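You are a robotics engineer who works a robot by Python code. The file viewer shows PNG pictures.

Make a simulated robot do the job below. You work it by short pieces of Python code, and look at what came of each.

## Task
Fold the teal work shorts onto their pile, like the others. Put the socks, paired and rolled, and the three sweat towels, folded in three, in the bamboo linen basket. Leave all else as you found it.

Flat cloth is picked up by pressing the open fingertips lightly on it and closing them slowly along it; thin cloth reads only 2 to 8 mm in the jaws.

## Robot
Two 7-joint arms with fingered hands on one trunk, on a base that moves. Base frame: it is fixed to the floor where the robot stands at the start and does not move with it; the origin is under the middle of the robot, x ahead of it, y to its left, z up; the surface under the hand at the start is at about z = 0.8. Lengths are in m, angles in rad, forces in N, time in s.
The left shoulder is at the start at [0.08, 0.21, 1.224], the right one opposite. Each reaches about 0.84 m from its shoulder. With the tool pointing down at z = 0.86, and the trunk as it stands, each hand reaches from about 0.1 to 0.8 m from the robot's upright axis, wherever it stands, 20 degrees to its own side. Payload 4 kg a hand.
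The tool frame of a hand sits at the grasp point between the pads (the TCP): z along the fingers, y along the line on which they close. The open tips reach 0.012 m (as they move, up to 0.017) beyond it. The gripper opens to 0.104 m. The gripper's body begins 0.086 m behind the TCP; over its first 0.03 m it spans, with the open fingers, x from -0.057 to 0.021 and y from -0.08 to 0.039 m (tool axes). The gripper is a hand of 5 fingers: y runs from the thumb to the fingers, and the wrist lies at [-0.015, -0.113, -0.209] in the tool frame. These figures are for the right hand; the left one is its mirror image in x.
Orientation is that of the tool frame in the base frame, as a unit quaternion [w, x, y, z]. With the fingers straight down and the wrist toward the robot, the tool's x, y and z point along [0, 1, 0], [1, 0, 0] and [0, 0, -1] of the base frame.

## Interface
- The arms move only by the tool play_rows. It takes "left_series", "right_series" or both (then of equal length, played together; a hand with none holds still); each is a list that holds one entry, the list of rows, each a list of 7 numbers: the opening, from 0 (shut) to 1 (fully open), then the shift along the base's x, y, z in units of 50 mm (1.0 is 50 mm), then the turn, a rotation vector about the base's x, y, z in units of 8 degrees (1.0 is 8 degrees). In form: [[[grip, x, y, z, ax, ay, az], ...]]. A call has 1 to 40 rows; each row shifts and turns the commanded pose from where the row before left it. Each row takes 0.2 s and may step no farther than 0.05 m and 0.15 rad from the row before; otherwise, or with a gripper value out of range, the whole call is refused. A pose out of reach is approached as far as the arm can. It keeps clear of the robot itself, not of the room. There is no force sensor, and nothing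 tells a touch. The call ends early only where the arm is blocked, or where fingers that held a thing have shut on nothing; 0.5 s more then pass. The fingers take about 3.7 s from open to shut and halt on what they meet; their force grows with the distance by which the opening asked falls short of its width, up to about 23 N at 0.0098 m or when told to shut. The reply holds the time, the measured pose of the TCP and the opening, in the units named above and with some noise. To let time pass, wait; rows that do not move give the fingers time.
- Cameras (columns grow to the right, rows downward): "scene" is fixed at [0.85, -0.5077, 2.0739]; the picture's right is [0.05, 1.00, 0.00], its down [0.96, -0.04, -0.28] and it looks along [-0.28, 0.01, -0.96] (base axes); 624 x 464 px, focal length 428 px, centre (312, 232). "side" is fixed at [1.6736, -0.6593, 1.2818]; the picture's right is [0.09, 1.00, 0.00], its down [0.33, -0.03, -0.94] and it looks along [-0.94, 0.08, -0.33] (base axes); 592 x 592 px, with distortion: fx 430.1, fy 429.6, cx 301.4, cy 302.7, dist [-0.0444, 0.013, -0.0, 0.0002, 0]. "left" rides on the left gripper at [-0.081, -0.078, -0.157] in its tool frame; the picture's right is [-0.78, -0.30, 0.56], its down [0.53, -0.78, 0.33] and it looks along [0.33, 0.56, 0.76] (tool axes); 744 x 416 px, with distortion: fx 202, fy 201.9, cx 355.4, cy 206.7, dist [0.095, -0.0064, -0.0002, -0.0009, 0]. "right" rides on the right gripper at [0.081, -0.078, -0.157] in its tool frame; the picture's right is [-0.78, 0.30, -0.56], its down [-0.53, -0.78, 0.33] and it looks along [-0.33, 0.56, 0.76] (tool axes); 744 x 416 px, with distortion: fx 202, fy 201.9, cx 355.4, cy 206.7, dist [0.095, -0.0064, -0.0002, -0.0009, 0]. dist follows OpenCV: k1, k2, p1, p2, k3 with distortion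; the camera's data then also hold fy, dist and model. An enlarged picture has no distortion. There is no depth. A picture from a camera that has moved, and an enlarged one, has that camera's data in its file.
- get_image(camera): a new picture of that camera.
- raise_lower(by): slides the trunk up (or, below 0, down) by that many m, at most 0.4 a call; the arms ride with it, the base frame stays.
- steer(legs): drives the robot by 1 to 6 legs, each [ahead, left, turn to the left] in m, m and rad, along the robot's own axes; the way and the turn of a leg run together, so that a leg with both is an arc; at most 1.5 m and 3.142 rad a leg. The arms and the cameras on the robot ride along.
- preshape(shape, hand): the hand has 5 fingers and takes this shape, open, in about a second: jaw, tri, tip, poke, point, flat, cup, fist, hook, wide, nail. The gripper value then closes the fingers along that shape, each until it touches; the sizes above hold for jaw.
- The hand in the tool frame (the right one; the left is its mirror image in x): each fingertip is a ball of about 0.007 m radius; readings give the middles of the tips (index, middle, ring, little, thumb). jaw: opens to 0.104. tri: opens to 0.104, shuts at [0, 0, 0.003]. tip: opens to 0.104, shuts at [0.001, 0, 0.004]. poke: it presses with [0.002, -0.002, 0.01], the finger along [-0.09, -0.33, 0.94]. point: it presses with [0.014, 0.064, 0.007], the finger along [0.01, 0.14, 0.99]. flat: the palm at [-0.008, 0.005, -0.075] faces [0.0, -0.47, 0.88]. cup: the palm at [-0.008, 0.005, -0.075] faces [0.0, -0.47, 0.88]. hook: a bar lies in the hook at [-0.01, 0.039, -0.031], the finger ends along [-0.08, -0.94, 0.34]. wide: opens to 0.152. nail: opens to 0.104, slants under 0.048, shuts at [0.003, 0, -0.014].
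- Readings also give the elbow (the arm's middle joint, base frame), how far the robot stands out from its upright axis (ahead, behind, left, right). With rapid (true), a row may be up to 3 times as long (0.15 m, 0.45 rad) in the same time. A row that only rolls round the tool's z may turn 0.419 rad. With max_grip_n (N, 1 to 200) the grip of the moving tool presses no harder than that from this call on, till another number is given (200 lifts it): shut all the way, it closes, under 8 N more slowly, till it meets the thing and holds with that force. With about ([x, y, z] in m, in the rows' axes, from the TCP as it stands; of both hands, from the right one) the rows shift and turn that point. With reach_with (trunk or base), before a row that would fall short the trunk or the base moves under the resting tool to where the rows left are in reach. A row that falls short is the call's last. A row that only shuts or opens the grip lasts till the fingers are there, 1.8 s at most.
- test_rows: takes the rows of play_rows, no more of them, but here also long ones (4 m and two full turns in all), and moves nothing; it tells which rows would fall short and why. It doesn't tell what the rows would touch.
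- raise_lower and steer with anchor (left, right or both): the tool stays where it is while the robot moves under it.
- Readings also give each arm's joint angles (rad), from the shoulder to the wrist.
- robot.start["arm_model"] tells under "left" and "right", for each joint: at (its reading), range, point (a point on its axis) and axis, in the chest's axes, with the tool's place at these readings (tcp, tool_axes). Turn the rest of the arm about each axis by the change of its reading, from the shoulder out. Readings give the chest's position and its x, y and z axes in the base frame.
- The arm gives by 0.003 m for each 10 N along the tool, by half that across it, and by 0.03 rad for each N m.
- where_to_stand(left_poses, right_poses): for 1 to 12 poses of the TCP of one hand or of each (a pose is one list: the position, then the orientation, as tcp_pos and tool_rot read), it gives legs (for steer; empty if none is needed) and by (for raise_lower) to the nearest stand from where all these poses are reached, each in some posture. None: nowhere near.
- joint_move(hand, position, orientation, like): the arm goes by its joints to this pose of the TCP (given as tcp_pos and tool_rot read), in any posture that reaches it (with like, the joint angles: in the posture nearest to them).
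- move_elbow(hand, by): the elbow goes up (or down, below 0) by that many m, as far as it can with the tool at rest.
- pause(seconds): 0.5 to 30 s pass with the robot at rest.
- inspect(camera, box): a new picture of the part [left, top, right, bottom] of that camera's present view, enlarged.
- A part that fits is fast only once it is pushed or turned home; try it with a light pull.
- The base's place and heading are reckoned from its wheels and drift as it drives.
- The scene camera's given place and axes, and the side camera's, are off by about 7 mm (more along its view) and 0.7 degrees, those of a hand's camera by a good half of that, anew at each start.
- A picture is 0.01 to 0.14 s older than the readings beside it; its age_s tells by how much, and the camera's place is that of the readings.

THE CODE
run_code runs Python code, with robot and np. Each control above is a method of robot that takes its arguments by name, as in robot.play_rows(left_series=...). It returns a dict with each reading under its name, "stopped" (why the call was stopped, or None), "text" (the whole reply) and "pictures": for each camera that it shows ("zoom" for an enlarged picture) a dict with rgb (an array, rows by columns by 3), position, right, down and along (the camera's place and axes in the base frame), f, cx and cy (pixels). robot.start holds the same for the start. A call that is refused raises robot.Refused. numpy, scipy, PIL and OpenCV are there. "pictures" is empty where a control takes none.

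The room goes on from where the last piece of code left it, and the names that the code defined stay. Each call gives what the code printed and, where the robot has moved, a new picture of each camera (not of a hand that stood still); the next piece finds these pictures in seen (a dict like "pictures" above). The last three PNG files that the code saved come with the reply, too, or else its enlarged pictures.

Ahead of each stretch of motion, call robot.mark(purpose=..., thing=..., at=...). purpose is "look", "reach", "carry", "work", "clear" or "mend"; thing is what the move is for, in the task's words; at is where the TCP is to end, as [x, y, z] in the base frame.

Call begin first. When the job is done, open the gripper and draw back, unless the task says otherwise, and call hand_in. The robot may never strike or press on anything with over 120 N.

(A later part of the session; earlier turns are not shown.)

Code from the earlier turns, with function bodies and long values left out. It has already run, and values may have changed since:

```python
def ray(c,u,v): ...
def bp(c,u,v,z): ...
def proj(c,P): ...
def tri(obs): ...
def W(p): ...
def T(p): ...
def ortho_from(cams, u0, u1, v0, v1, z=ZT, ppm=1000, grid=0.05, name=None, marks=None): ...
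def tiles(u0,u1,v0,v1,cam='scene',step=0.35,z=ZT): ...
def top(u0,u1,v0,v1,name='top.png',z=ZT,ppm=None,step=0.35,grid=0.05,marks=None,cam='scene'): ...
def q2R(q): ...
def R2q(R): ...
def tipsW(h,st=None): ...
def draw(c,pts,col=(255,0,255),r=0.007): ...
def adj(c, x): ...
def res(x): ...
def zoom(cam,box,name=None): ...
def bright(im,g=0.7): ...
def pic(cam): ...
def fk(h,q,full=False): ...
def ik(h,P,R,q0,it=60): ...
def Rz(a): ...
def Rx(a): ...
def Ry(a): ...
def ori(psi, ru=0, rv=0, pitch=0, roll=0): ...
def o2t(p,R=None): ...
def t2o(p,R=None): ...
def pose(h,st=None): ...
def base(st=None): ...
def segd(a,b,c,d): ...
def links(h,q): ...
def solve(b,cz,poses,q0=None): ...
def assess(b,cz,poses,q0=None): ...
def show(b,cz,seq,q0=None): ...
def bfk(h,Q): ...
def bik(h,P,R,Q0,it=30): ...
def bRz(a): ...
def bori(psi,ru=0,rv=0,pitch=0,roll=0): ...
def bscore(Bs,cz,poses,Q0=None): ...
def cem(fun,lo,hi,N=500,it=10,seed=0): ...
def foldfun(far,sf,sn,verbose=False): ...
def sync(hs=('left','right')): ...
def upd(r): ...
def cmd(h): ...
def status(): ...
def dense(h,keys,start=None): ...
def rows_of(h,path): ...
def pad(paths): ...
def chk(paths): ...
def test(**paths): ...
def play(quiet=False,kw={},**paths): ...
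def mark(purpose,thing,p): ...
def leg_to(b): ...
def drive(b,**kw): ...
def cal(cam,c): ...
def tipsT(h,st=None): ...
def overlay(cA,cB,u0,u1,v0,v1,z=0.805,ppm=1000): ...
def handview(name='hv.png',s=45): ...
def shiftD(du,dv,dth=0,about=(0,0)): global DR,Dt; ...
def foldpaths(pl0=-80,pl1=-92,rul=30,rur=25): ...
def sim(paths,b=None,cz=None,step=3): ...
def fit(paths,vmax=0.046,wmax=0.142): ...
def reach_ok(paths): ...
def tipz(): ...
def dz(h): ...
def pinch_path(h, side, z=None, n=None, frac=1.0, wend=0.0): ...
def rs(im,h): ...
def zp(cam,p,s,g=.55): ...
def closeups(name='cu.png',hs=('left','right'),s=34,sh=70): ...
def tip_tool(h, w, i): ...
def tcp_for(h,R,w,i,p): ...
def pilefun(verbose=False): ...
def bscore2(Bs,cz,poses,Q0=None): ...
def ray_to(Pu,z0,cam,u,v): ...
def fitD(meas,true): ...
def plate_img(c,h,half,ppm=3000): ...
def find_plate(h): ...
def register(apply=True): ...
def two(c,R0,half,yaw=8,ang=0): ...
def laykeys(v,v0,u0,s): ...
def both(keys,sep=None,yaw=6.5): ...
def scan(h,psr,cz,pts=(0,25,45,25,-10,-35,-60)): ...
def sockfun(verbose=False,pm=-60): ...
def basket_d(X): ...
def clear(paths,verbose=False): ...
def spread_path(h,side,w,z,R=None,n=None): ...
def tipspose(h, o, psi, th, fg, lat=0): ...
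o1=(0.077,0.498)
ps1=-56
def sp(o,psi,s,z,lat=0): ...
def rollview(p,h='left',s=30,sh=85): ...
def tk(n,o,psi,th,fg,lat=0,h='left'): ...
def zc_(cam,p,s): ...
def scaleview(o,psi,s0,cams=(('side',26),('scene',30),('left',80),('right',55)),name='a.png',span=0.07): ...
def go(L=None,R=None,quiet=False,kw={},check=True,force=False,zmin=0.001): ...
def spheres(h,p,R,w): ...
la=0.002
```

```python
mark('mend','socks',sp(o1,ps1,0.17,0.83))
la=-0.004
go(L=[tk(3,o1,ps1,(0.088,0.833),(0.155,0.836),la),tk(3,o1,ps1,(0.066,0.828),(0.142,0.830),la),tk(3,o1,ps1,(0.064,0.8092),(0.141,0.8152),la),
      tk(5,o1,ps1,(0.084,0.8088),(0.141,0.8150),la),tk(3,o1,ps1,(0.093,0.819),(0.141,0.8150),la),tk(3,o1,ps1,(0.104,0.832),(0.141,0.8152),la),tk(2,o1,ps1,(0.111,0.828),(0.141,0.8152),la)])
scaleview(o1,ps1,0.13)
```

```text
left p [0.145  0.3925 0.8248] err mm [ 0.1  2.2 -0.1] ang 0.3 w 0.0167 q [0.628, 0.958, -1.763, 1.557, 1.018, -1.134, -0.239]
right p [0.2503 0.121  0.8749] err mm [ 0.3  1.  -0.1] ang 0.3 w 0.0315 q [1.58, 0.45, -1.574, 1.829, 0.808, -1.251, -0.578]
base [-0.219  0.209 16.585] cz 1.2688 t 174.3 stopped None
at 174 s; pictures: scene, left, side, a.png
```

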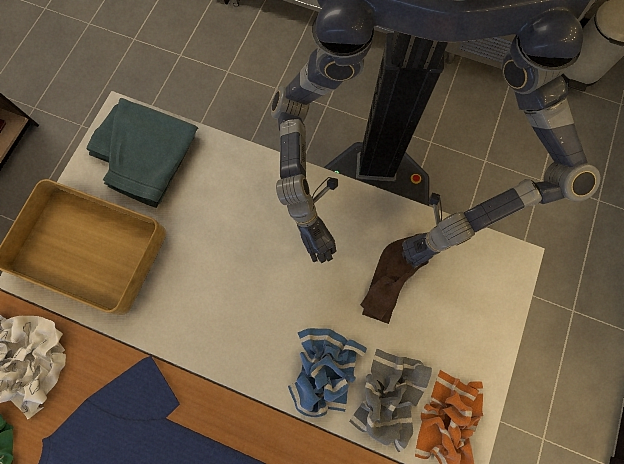

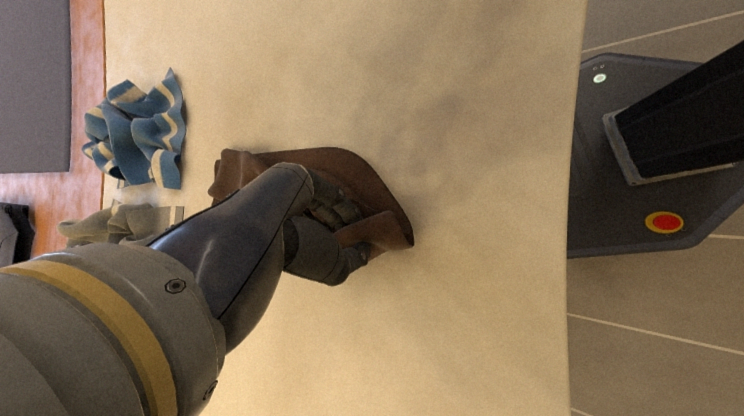

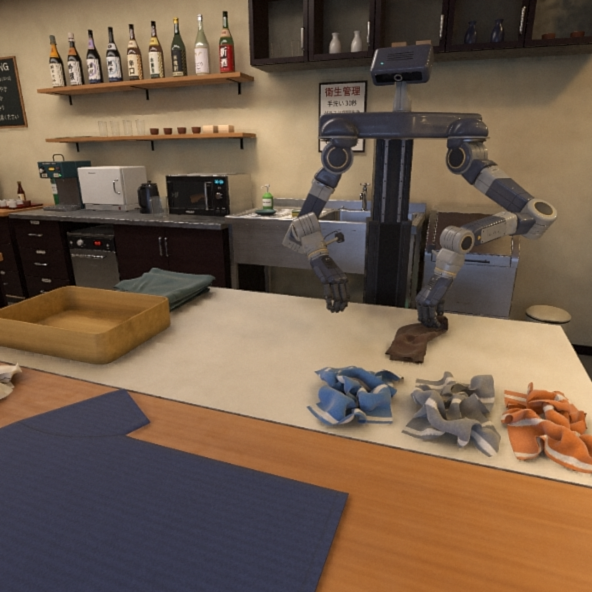

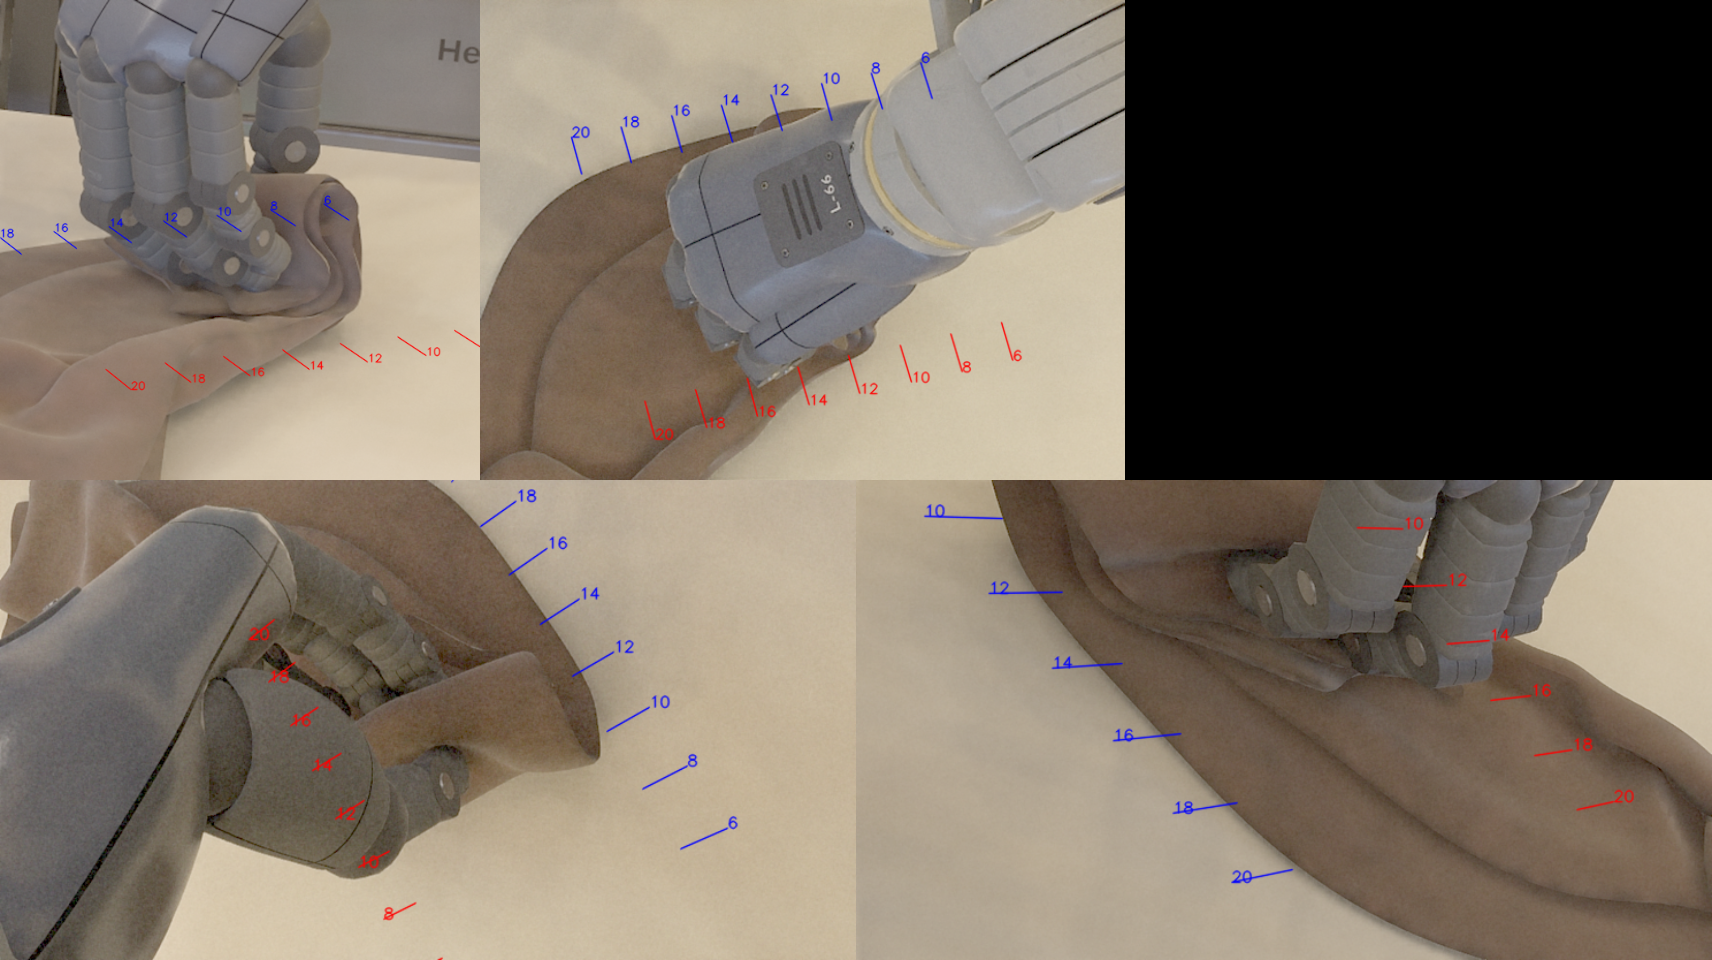

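```python
def tpose(h,i,p,psi,pitch,w):
    R=ori(psi,pitch=pitch);return tcp_for(h,R,w,i,p),R,w
go(L=[tk(3,o1,ps1,(0.121,0.837),(0.150,0.820),la),tk(4,o1,ps1,(0.138,0.840),(0.180,0.822),la),tk(3,o1,ps1,(0.151,0.832),(0.202,0.828),la),
      (4,*tpose('left',4,sp(o1,ps1,0.152,0.830,la),-44,32,0.034))])
scaleview(o1,ps1,0.15)
```

```text
left p [0.1729 0.3587 0.8457] err mm [0.3 2.4 0. ] ang 0.3 w 0.0357 q [1.491, 0.538, -2.058, 1.58, 1.73, -0.536, -1.407]
right p [0.2501 0.1208 0.8748] err mm [ 0.1  0.8 -0.2] ang 0.3 w 0.0315 q [1.574, 0.452, -1.571, 1.826, 0.808, -1.25, -0.576]
base [-0.219  0.209 16.47 ] cz 1.2689 t 177.9 stopped None
at 178 s; pictures: scene, left, side, a.png
```

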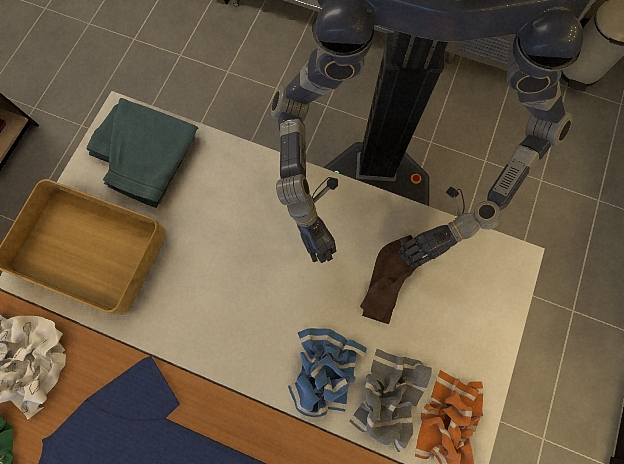

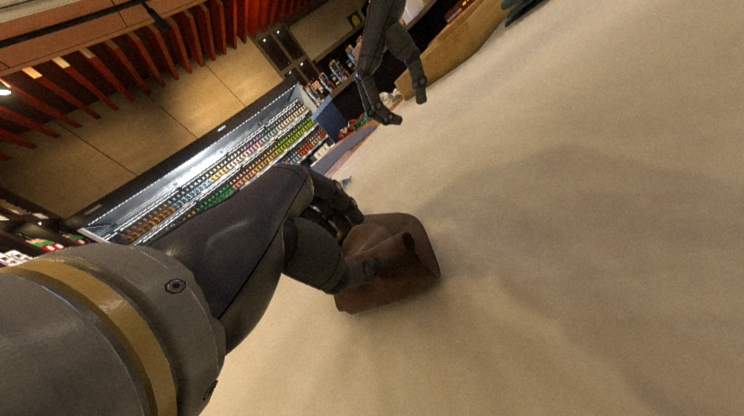

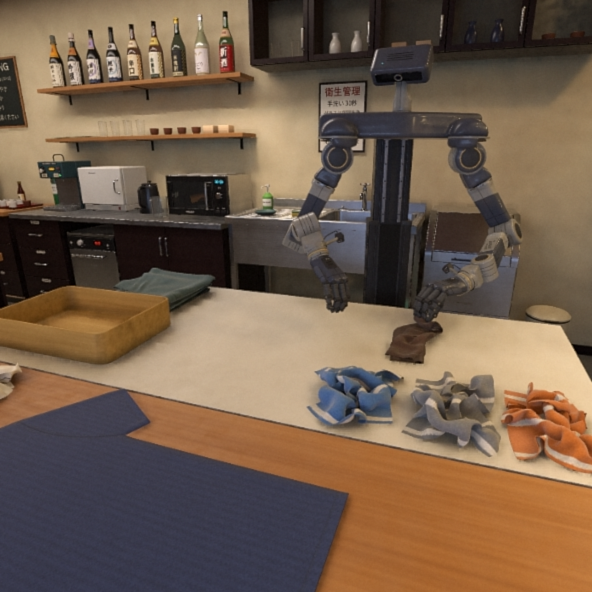

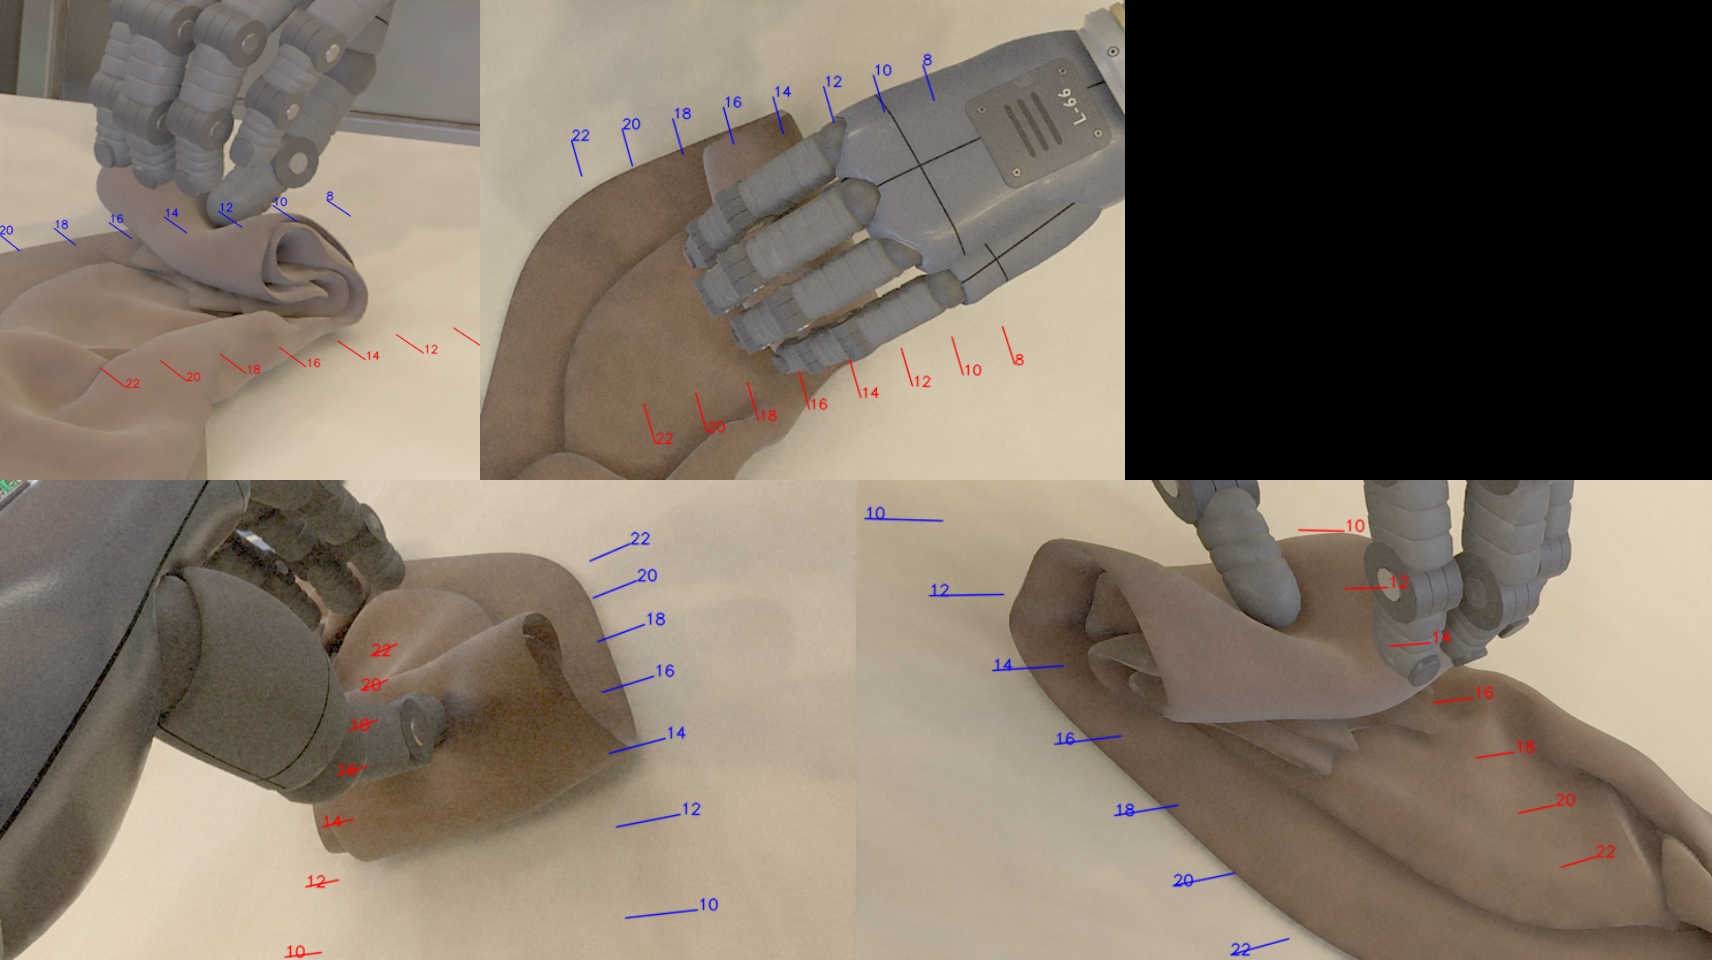

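```python
Tp=sp(o1,ps1,0.152,0.830,la)
k1=tpose('left',4,Tp,-12,30,0.012);k2=tpose('left',4,Tp,2,-1,0.008)
Mp=k2[0]+k2[1]@tip_tool('left',0.008,1);print(Mp)
go(L=[(6,*k1),(4,*k2)]);tipz();scaleview(o1,ps1,0.15,name='b.png')
go(L=[(3,*tpose('left',1,Mp+[0,0,-0.001],-10,-25,0.018)),(3,*tpose('left',1,Mp+[0,0,-0.001],-25,-20,0.032))]);tipz();scaleview(o1,ps1,0.15)
```

```text
[0.1813 0.3815 0.8283]
left p [0.1714 0.3724 0.8324] err mm [ 0.9  2.2 -0.4] ang 0.3 w 0.0083 q [0.862, 0.592, -1.848, 1.772, 0.093, -1.162, 0.895]
right p [0.2507 0.1207 0.8745] err mm [ 0.7  0.7 -0.5] ang 0.3 w 0.0315 q [1.578, 0.45, -1.573, 1.829, 0.808, -1.25, -0.578]
base [-0.219  0.209 16.585] cz 1.2688 t 182.8 stopped None
left tips z [0.8289 0.8304 0.8311 0.844  0.8322] tool z [0.0034, 0.0018, 0.0011, -0.0119, 0.0003]
right tips z [0.8701 0.8705 0.8735 0.8865 0.8723] tool z [0.0044, 0.004, 0.0009, -0.0121, 0.0022]
left p [0.1583 0.3824 0.8397] err mm [0.1 2.3 0.4] ang 0.2 w 0.0323 q [0.634, 0.805, -1.614, 1.614, 0.719, -1.281, 0.29]
right p [0.2502 0.1211 0.8748] err mm [ 0.2  1.1 -0.2] ang 0.3 w 0.0315 q [1.58, 0.449, -1.574, 1.827, 0.808, -1.25, -0.579]
base [-0.219  0.209 16.47 ] cz 1.2695 t 185.1 stopped None
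left tips z [0.8283 0.8282 0.8322 0.8431 0.8442] tool z [0.0037, 0.0038, -0.0004, -0.0126, 0.0036]
right tips z [0.8704 0.8708 0.8738 0.8868 0.8726] tool z [0.0044, 0.004, 0.0009, -0.0121, 0.0022]
at 185 s; pictures: scene, left, side, b.png, a.png
```

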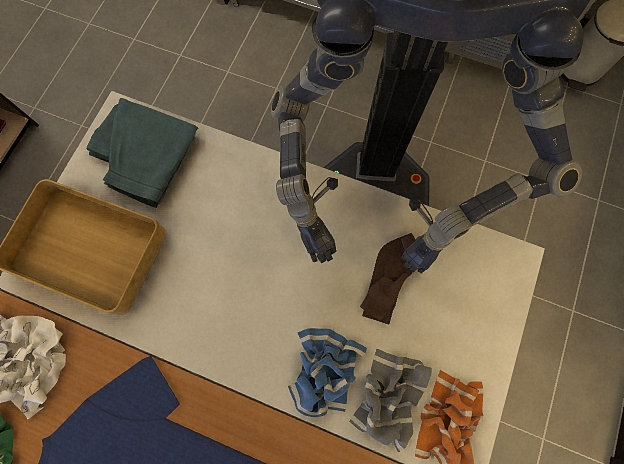

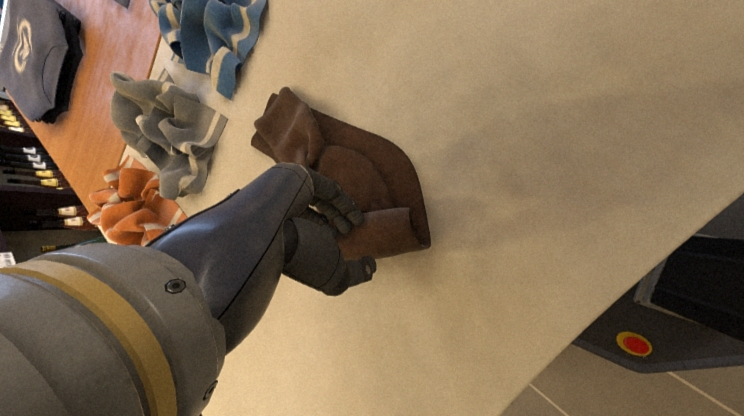

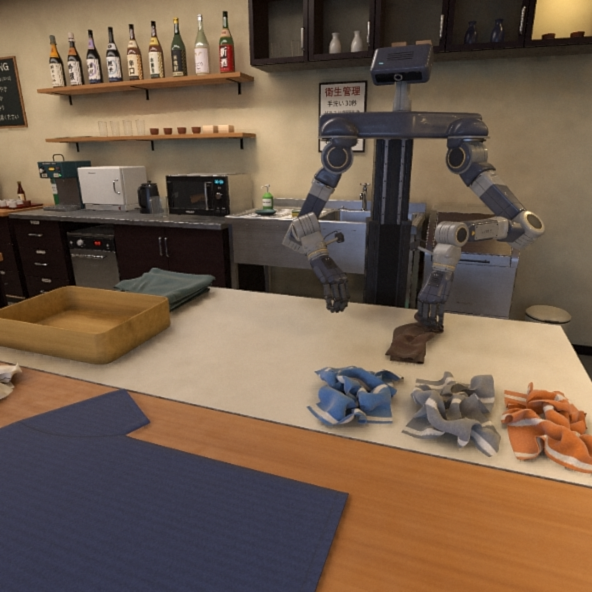

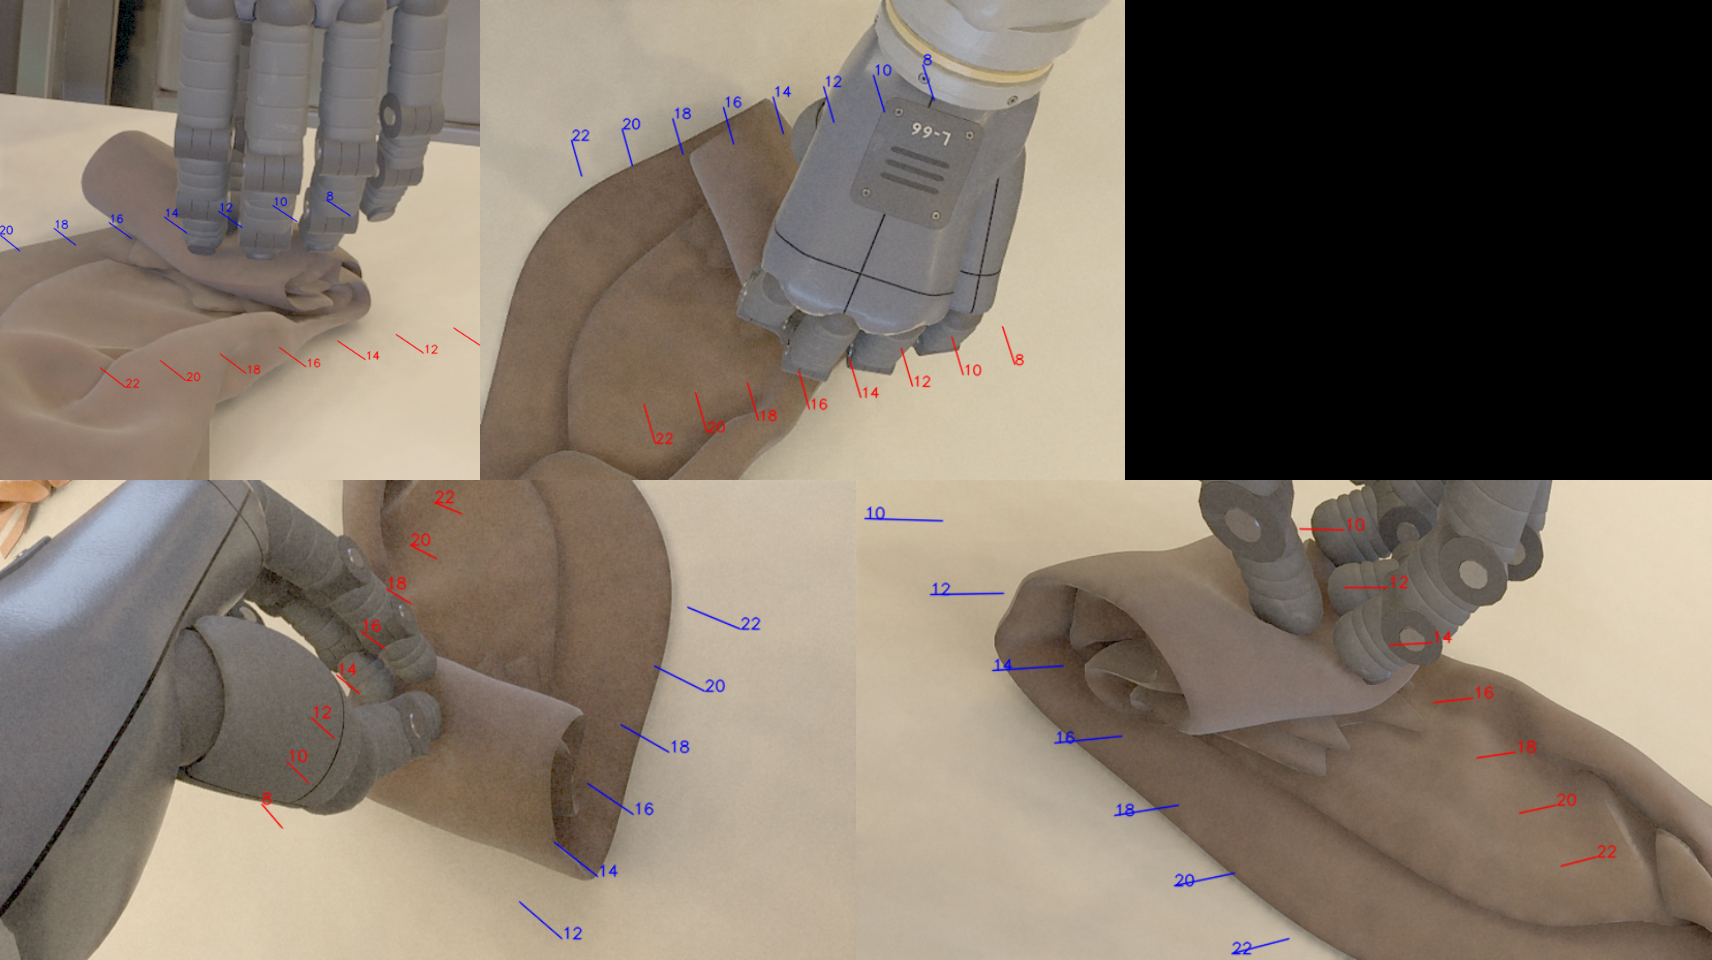

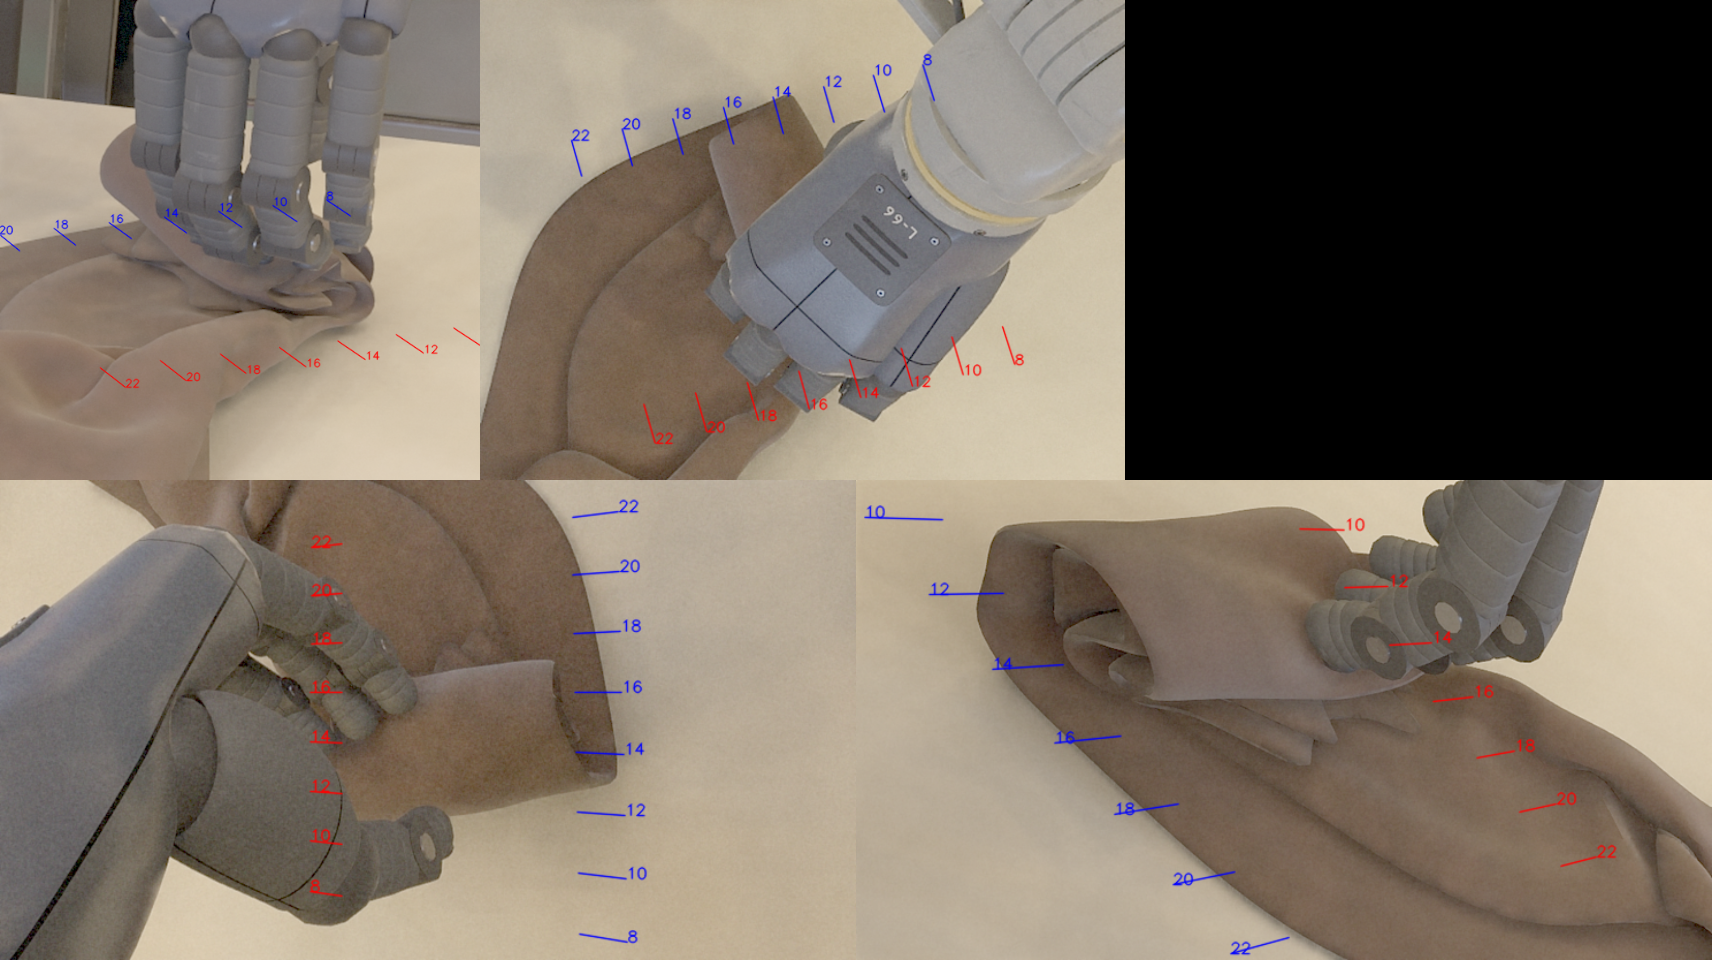

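```python
mark('work','socks',[0.2,0.355,0.835])
o2=(0.175,0.372);p2=-33
go(L=[tk(3,o2,p2,(-0.056,0.830),(0,0.8275)),tk(3,o2,p2,(-0.055,0.8092),(0,0.8275)),tk(5,o2,p2,(-0.032,0.8090),(0,0.8275))]);scaleview(o2,p2,0,name='b.png')
go(L=[tk(5,o2,p2+3,(-0.020,0.832),(0.016,0.826)),tk(6,o2,p2+6,(0.003,0.851),(0.025,0.8215),-0.002)],zmin=-0.002);scaleview(o2,p2,0.01)
```

```text
left p [0.1607 0.3841 0.8215] err mm [0.7 2.4 0.3] ang 0.3 w 0.0253 q [1.264, 0.867, -2.372, 1.59, 0.904, 0.206, -0.204]
right p [0.2504 0.1212 0.8748] err mm [ 0.4  1.2 -0.2] ang 0.2 w 0.0315 q [1.578, 0.45, -1.574, 1.826, 0.808, -1.248, -0.578]
base [-0.219  0.209 16.585] cz 1.2696 t 188.0 stopped None
left p [0.1893 0.3644 0.8388] err mm [0.3 1.8 0.4] ang 0.4 w 0.0174 q [-0.065, 0.988, -1.236, 0.824, 0.951, -1.653, 0.086]
right p [0.2505 0.1205 0.8748] err mm [ 0.5  0.5 -0.2] ang 0.3 w 0.0315 q [1.583, 0.449, -1.576, 1.829, 0.806, -1.25, -0.579]
base [-0.219  0.209 16.585] cz 1.2693 t 191.7 stopped None
at 193 s; pictures: scene, left, side, b.png, a.png
```

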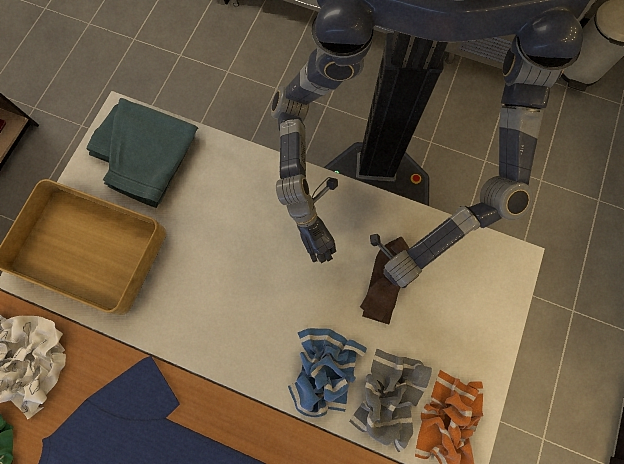

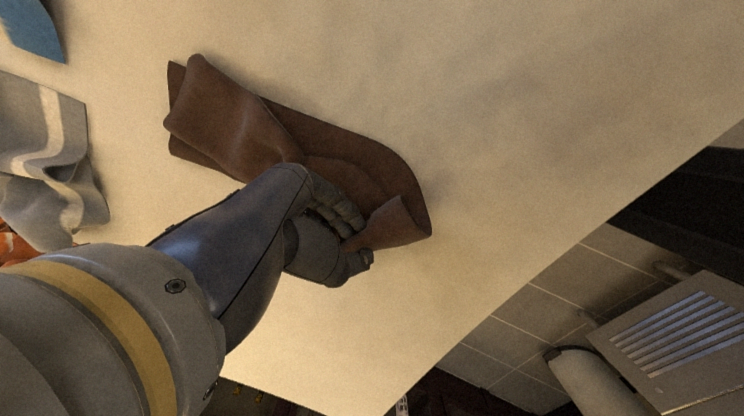

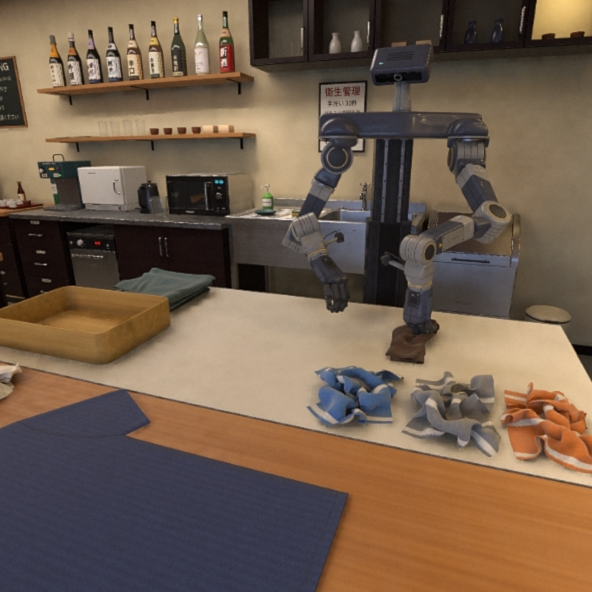

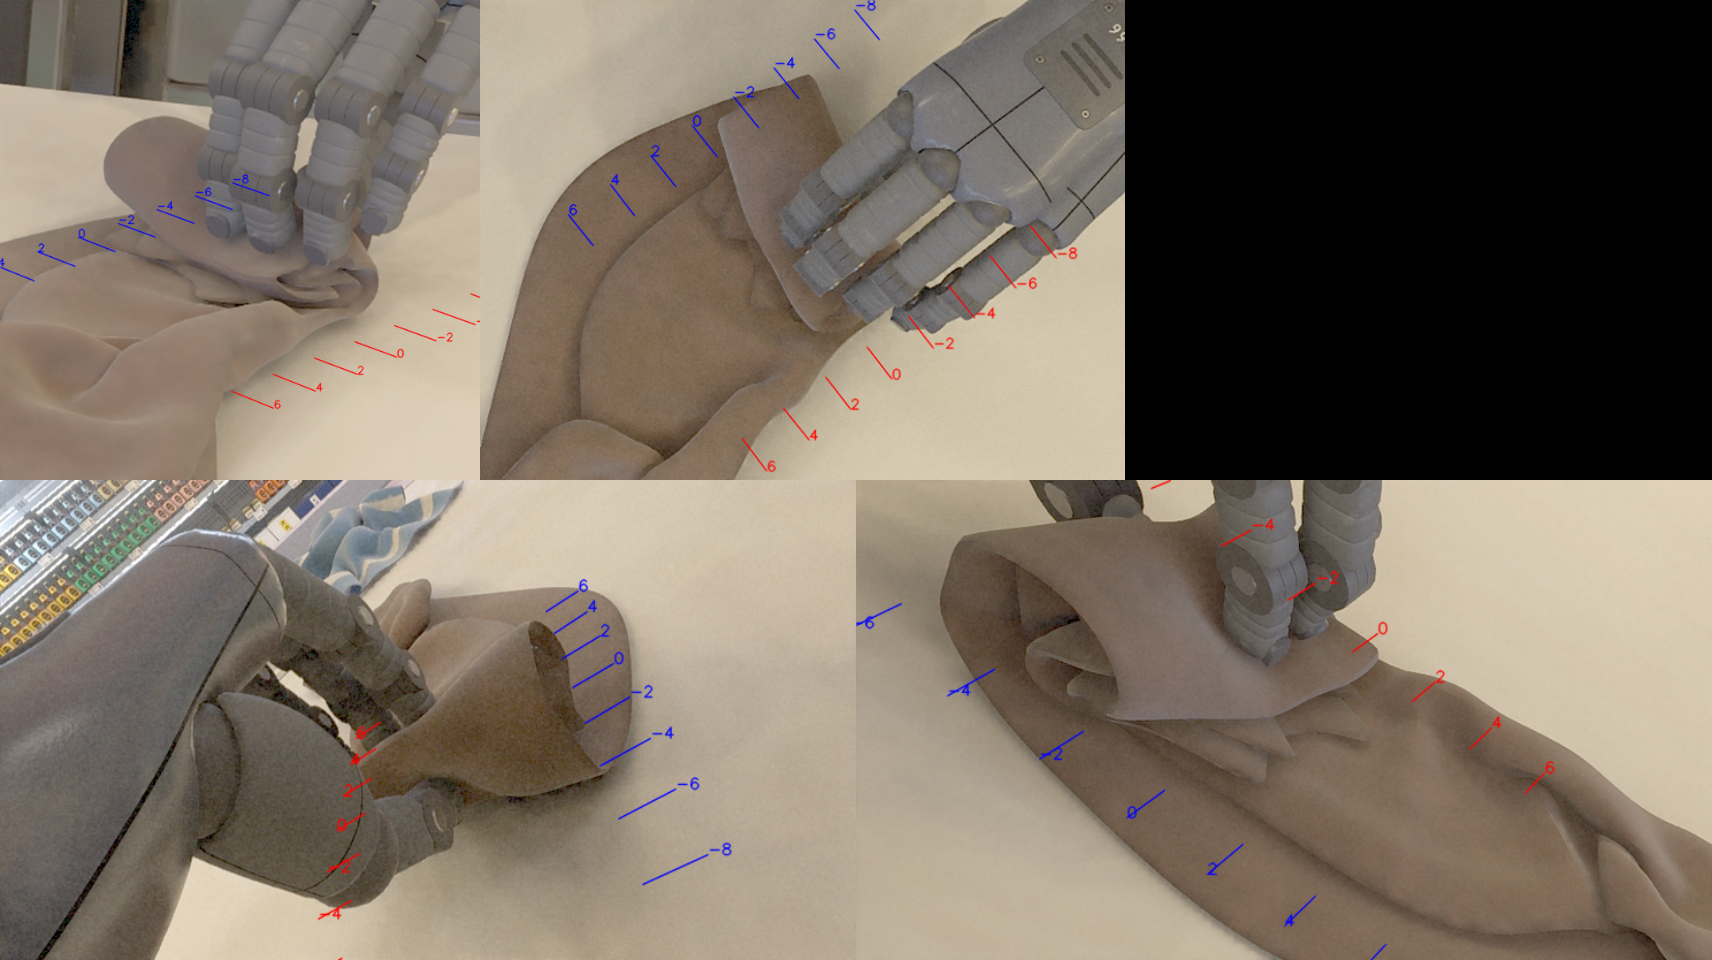

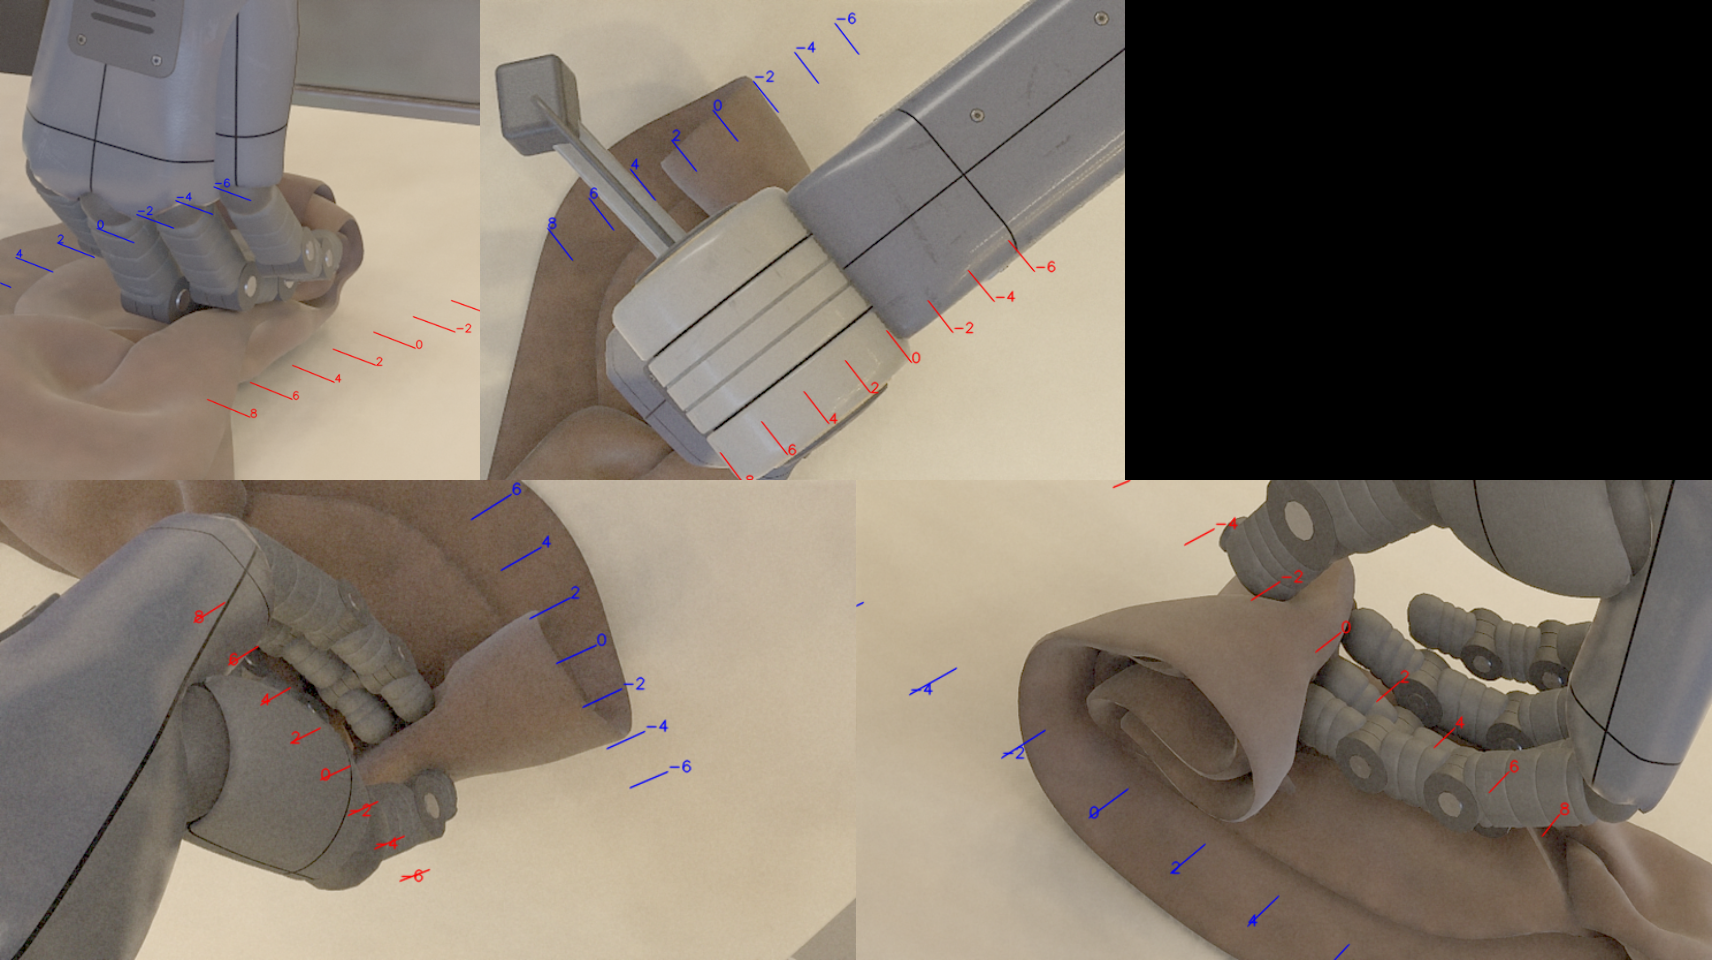

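```python
pz=p2+6
go(L=[tk(3,o2,pz,(0.012,0.850),(0.045,0.8215),-0.002),tk(4,o2,pz,(0.030,0.847),(0.078,0.823),-0.002),tk(4,o2,pz,(0.050,0.840),(0.103,0.830),-0.001)],zmin=-0.002);scaleview(o2,pz,0.04)
```

```text
left p [0.2431 0.3378 0.8388] err mm [-0.1  1.7  0.3] ang 0.3 w 0.0384 q [0.368, 0.726, -1.321, 1.386, 0.632, -1.119, 0.15]
right p [0.2503 0.1208 0.8748] err mm [ 0.3  0.8 -0.2] ang 0.3 w 0.0315 q [1.581, 0.449, -1.576, 1.827, 0.808, -1.25, -0.579]
base [-0.219  0.209 16.585] cz 1.2696 t 195.4 stopped None
at 196 s; pictures: scene, left, side, a.png
```

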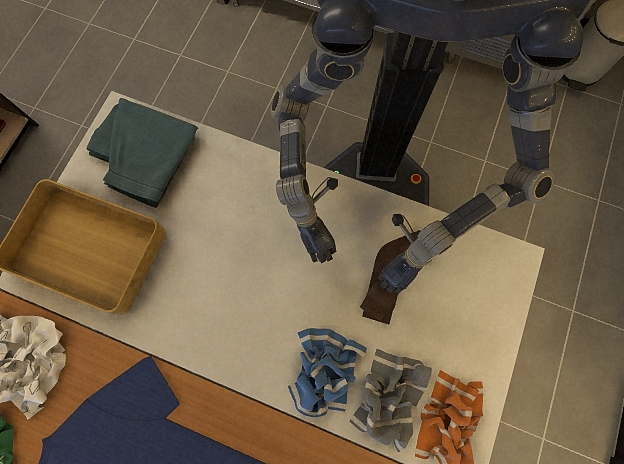

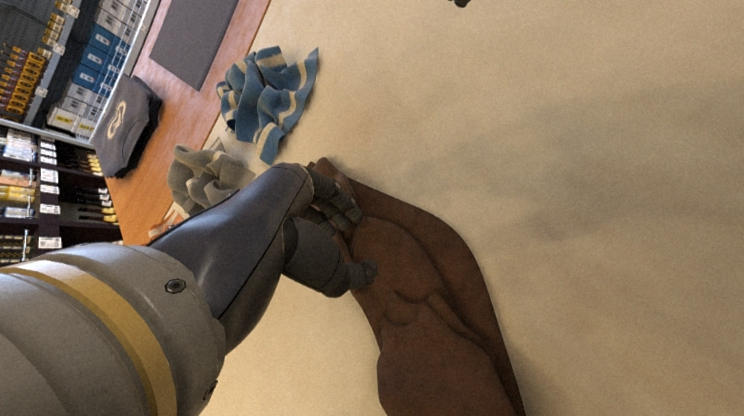

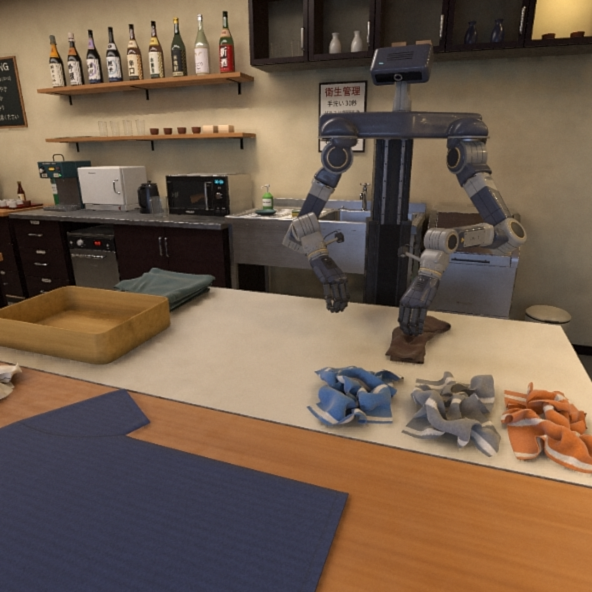

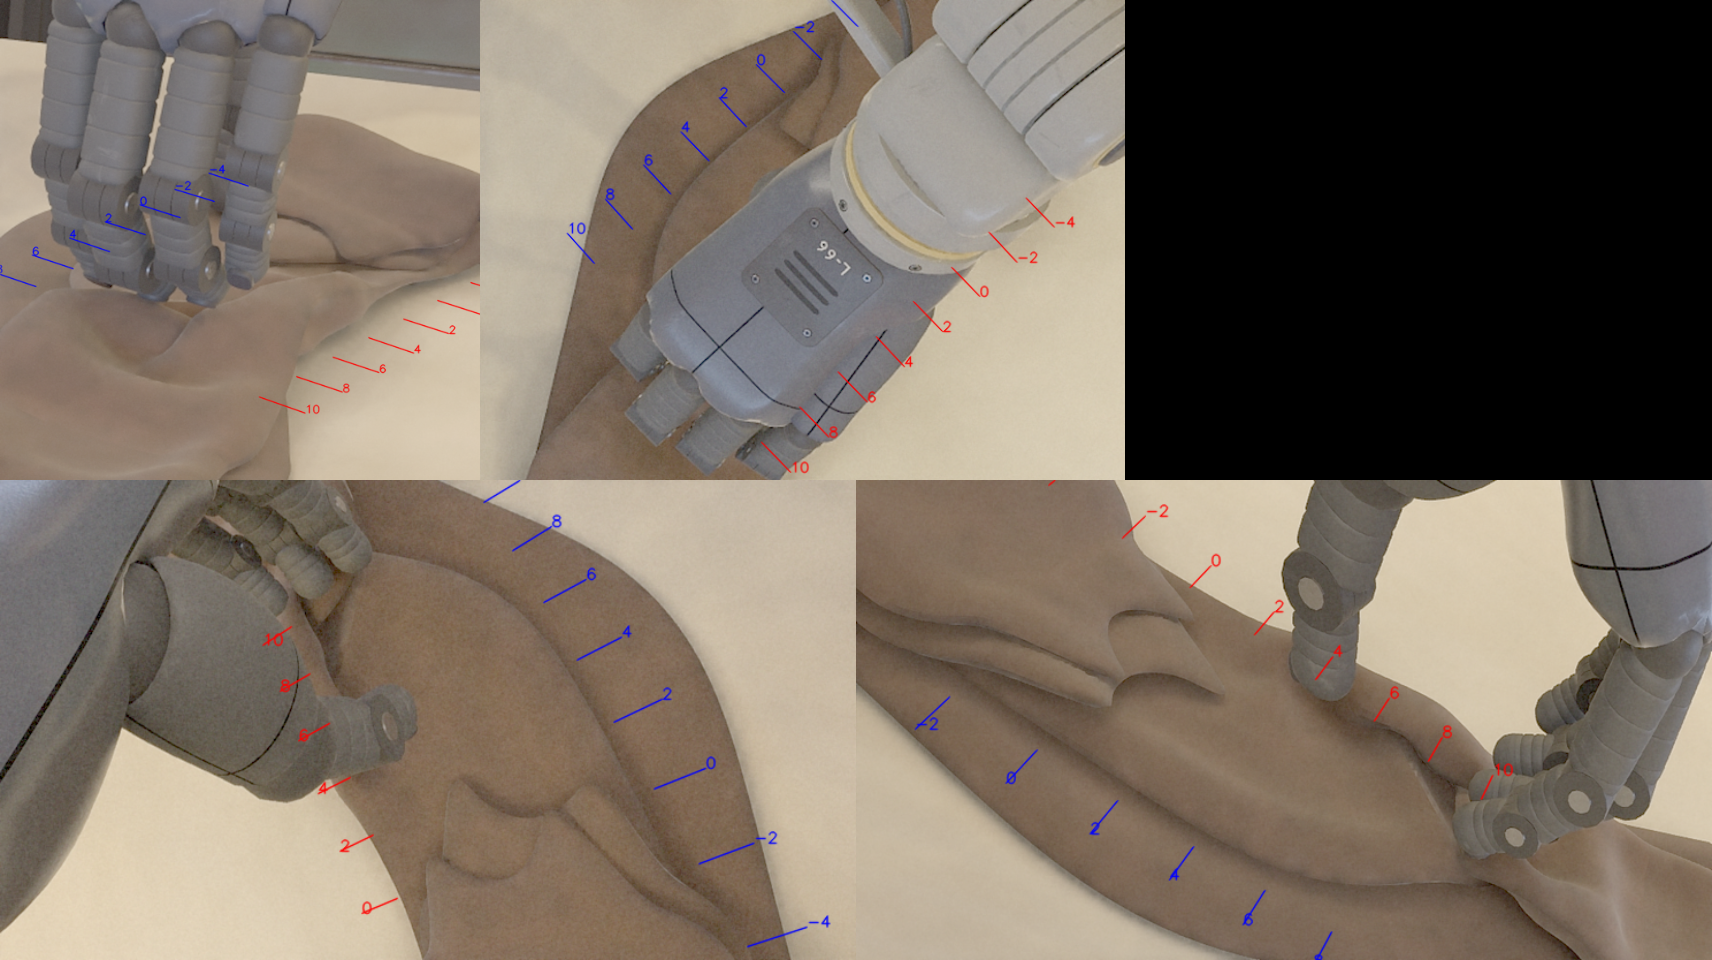

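```python
mark('mend','socks',sp(o1,ps1,0.11,0.82))
go(L=[(4,cmd('left')[0]+[-0.03,0.03,0.02],ori(-38,pitch=-5),0.05),tk(6,o1,ps1,(0.066,0.845),(0.142,0.850),-0.006)])
scaleview(o1,ps1,0.13)
```

```text
left p [0.1301 0.4111 0.8515] err mm [0.1 2.4 0.5] ang 0.3 w 0.0603 q [1.264, 0.623, -1.744, 1.724, 1.141, -1.073, -0.862]
right p [0.2502 0.1212 0.875 ] err mm [0.2 1.2 0. ] ang 0.2 w 0.0315 q [1.576, 0.45, -1.573, 1.826, 0.808, -1.25, -0.578]
base [-0.219  0.209 16.47 ] cz 1.2693 t 198.0 stopped None
at 198 s; pictures: scene, left, side, a.png
```

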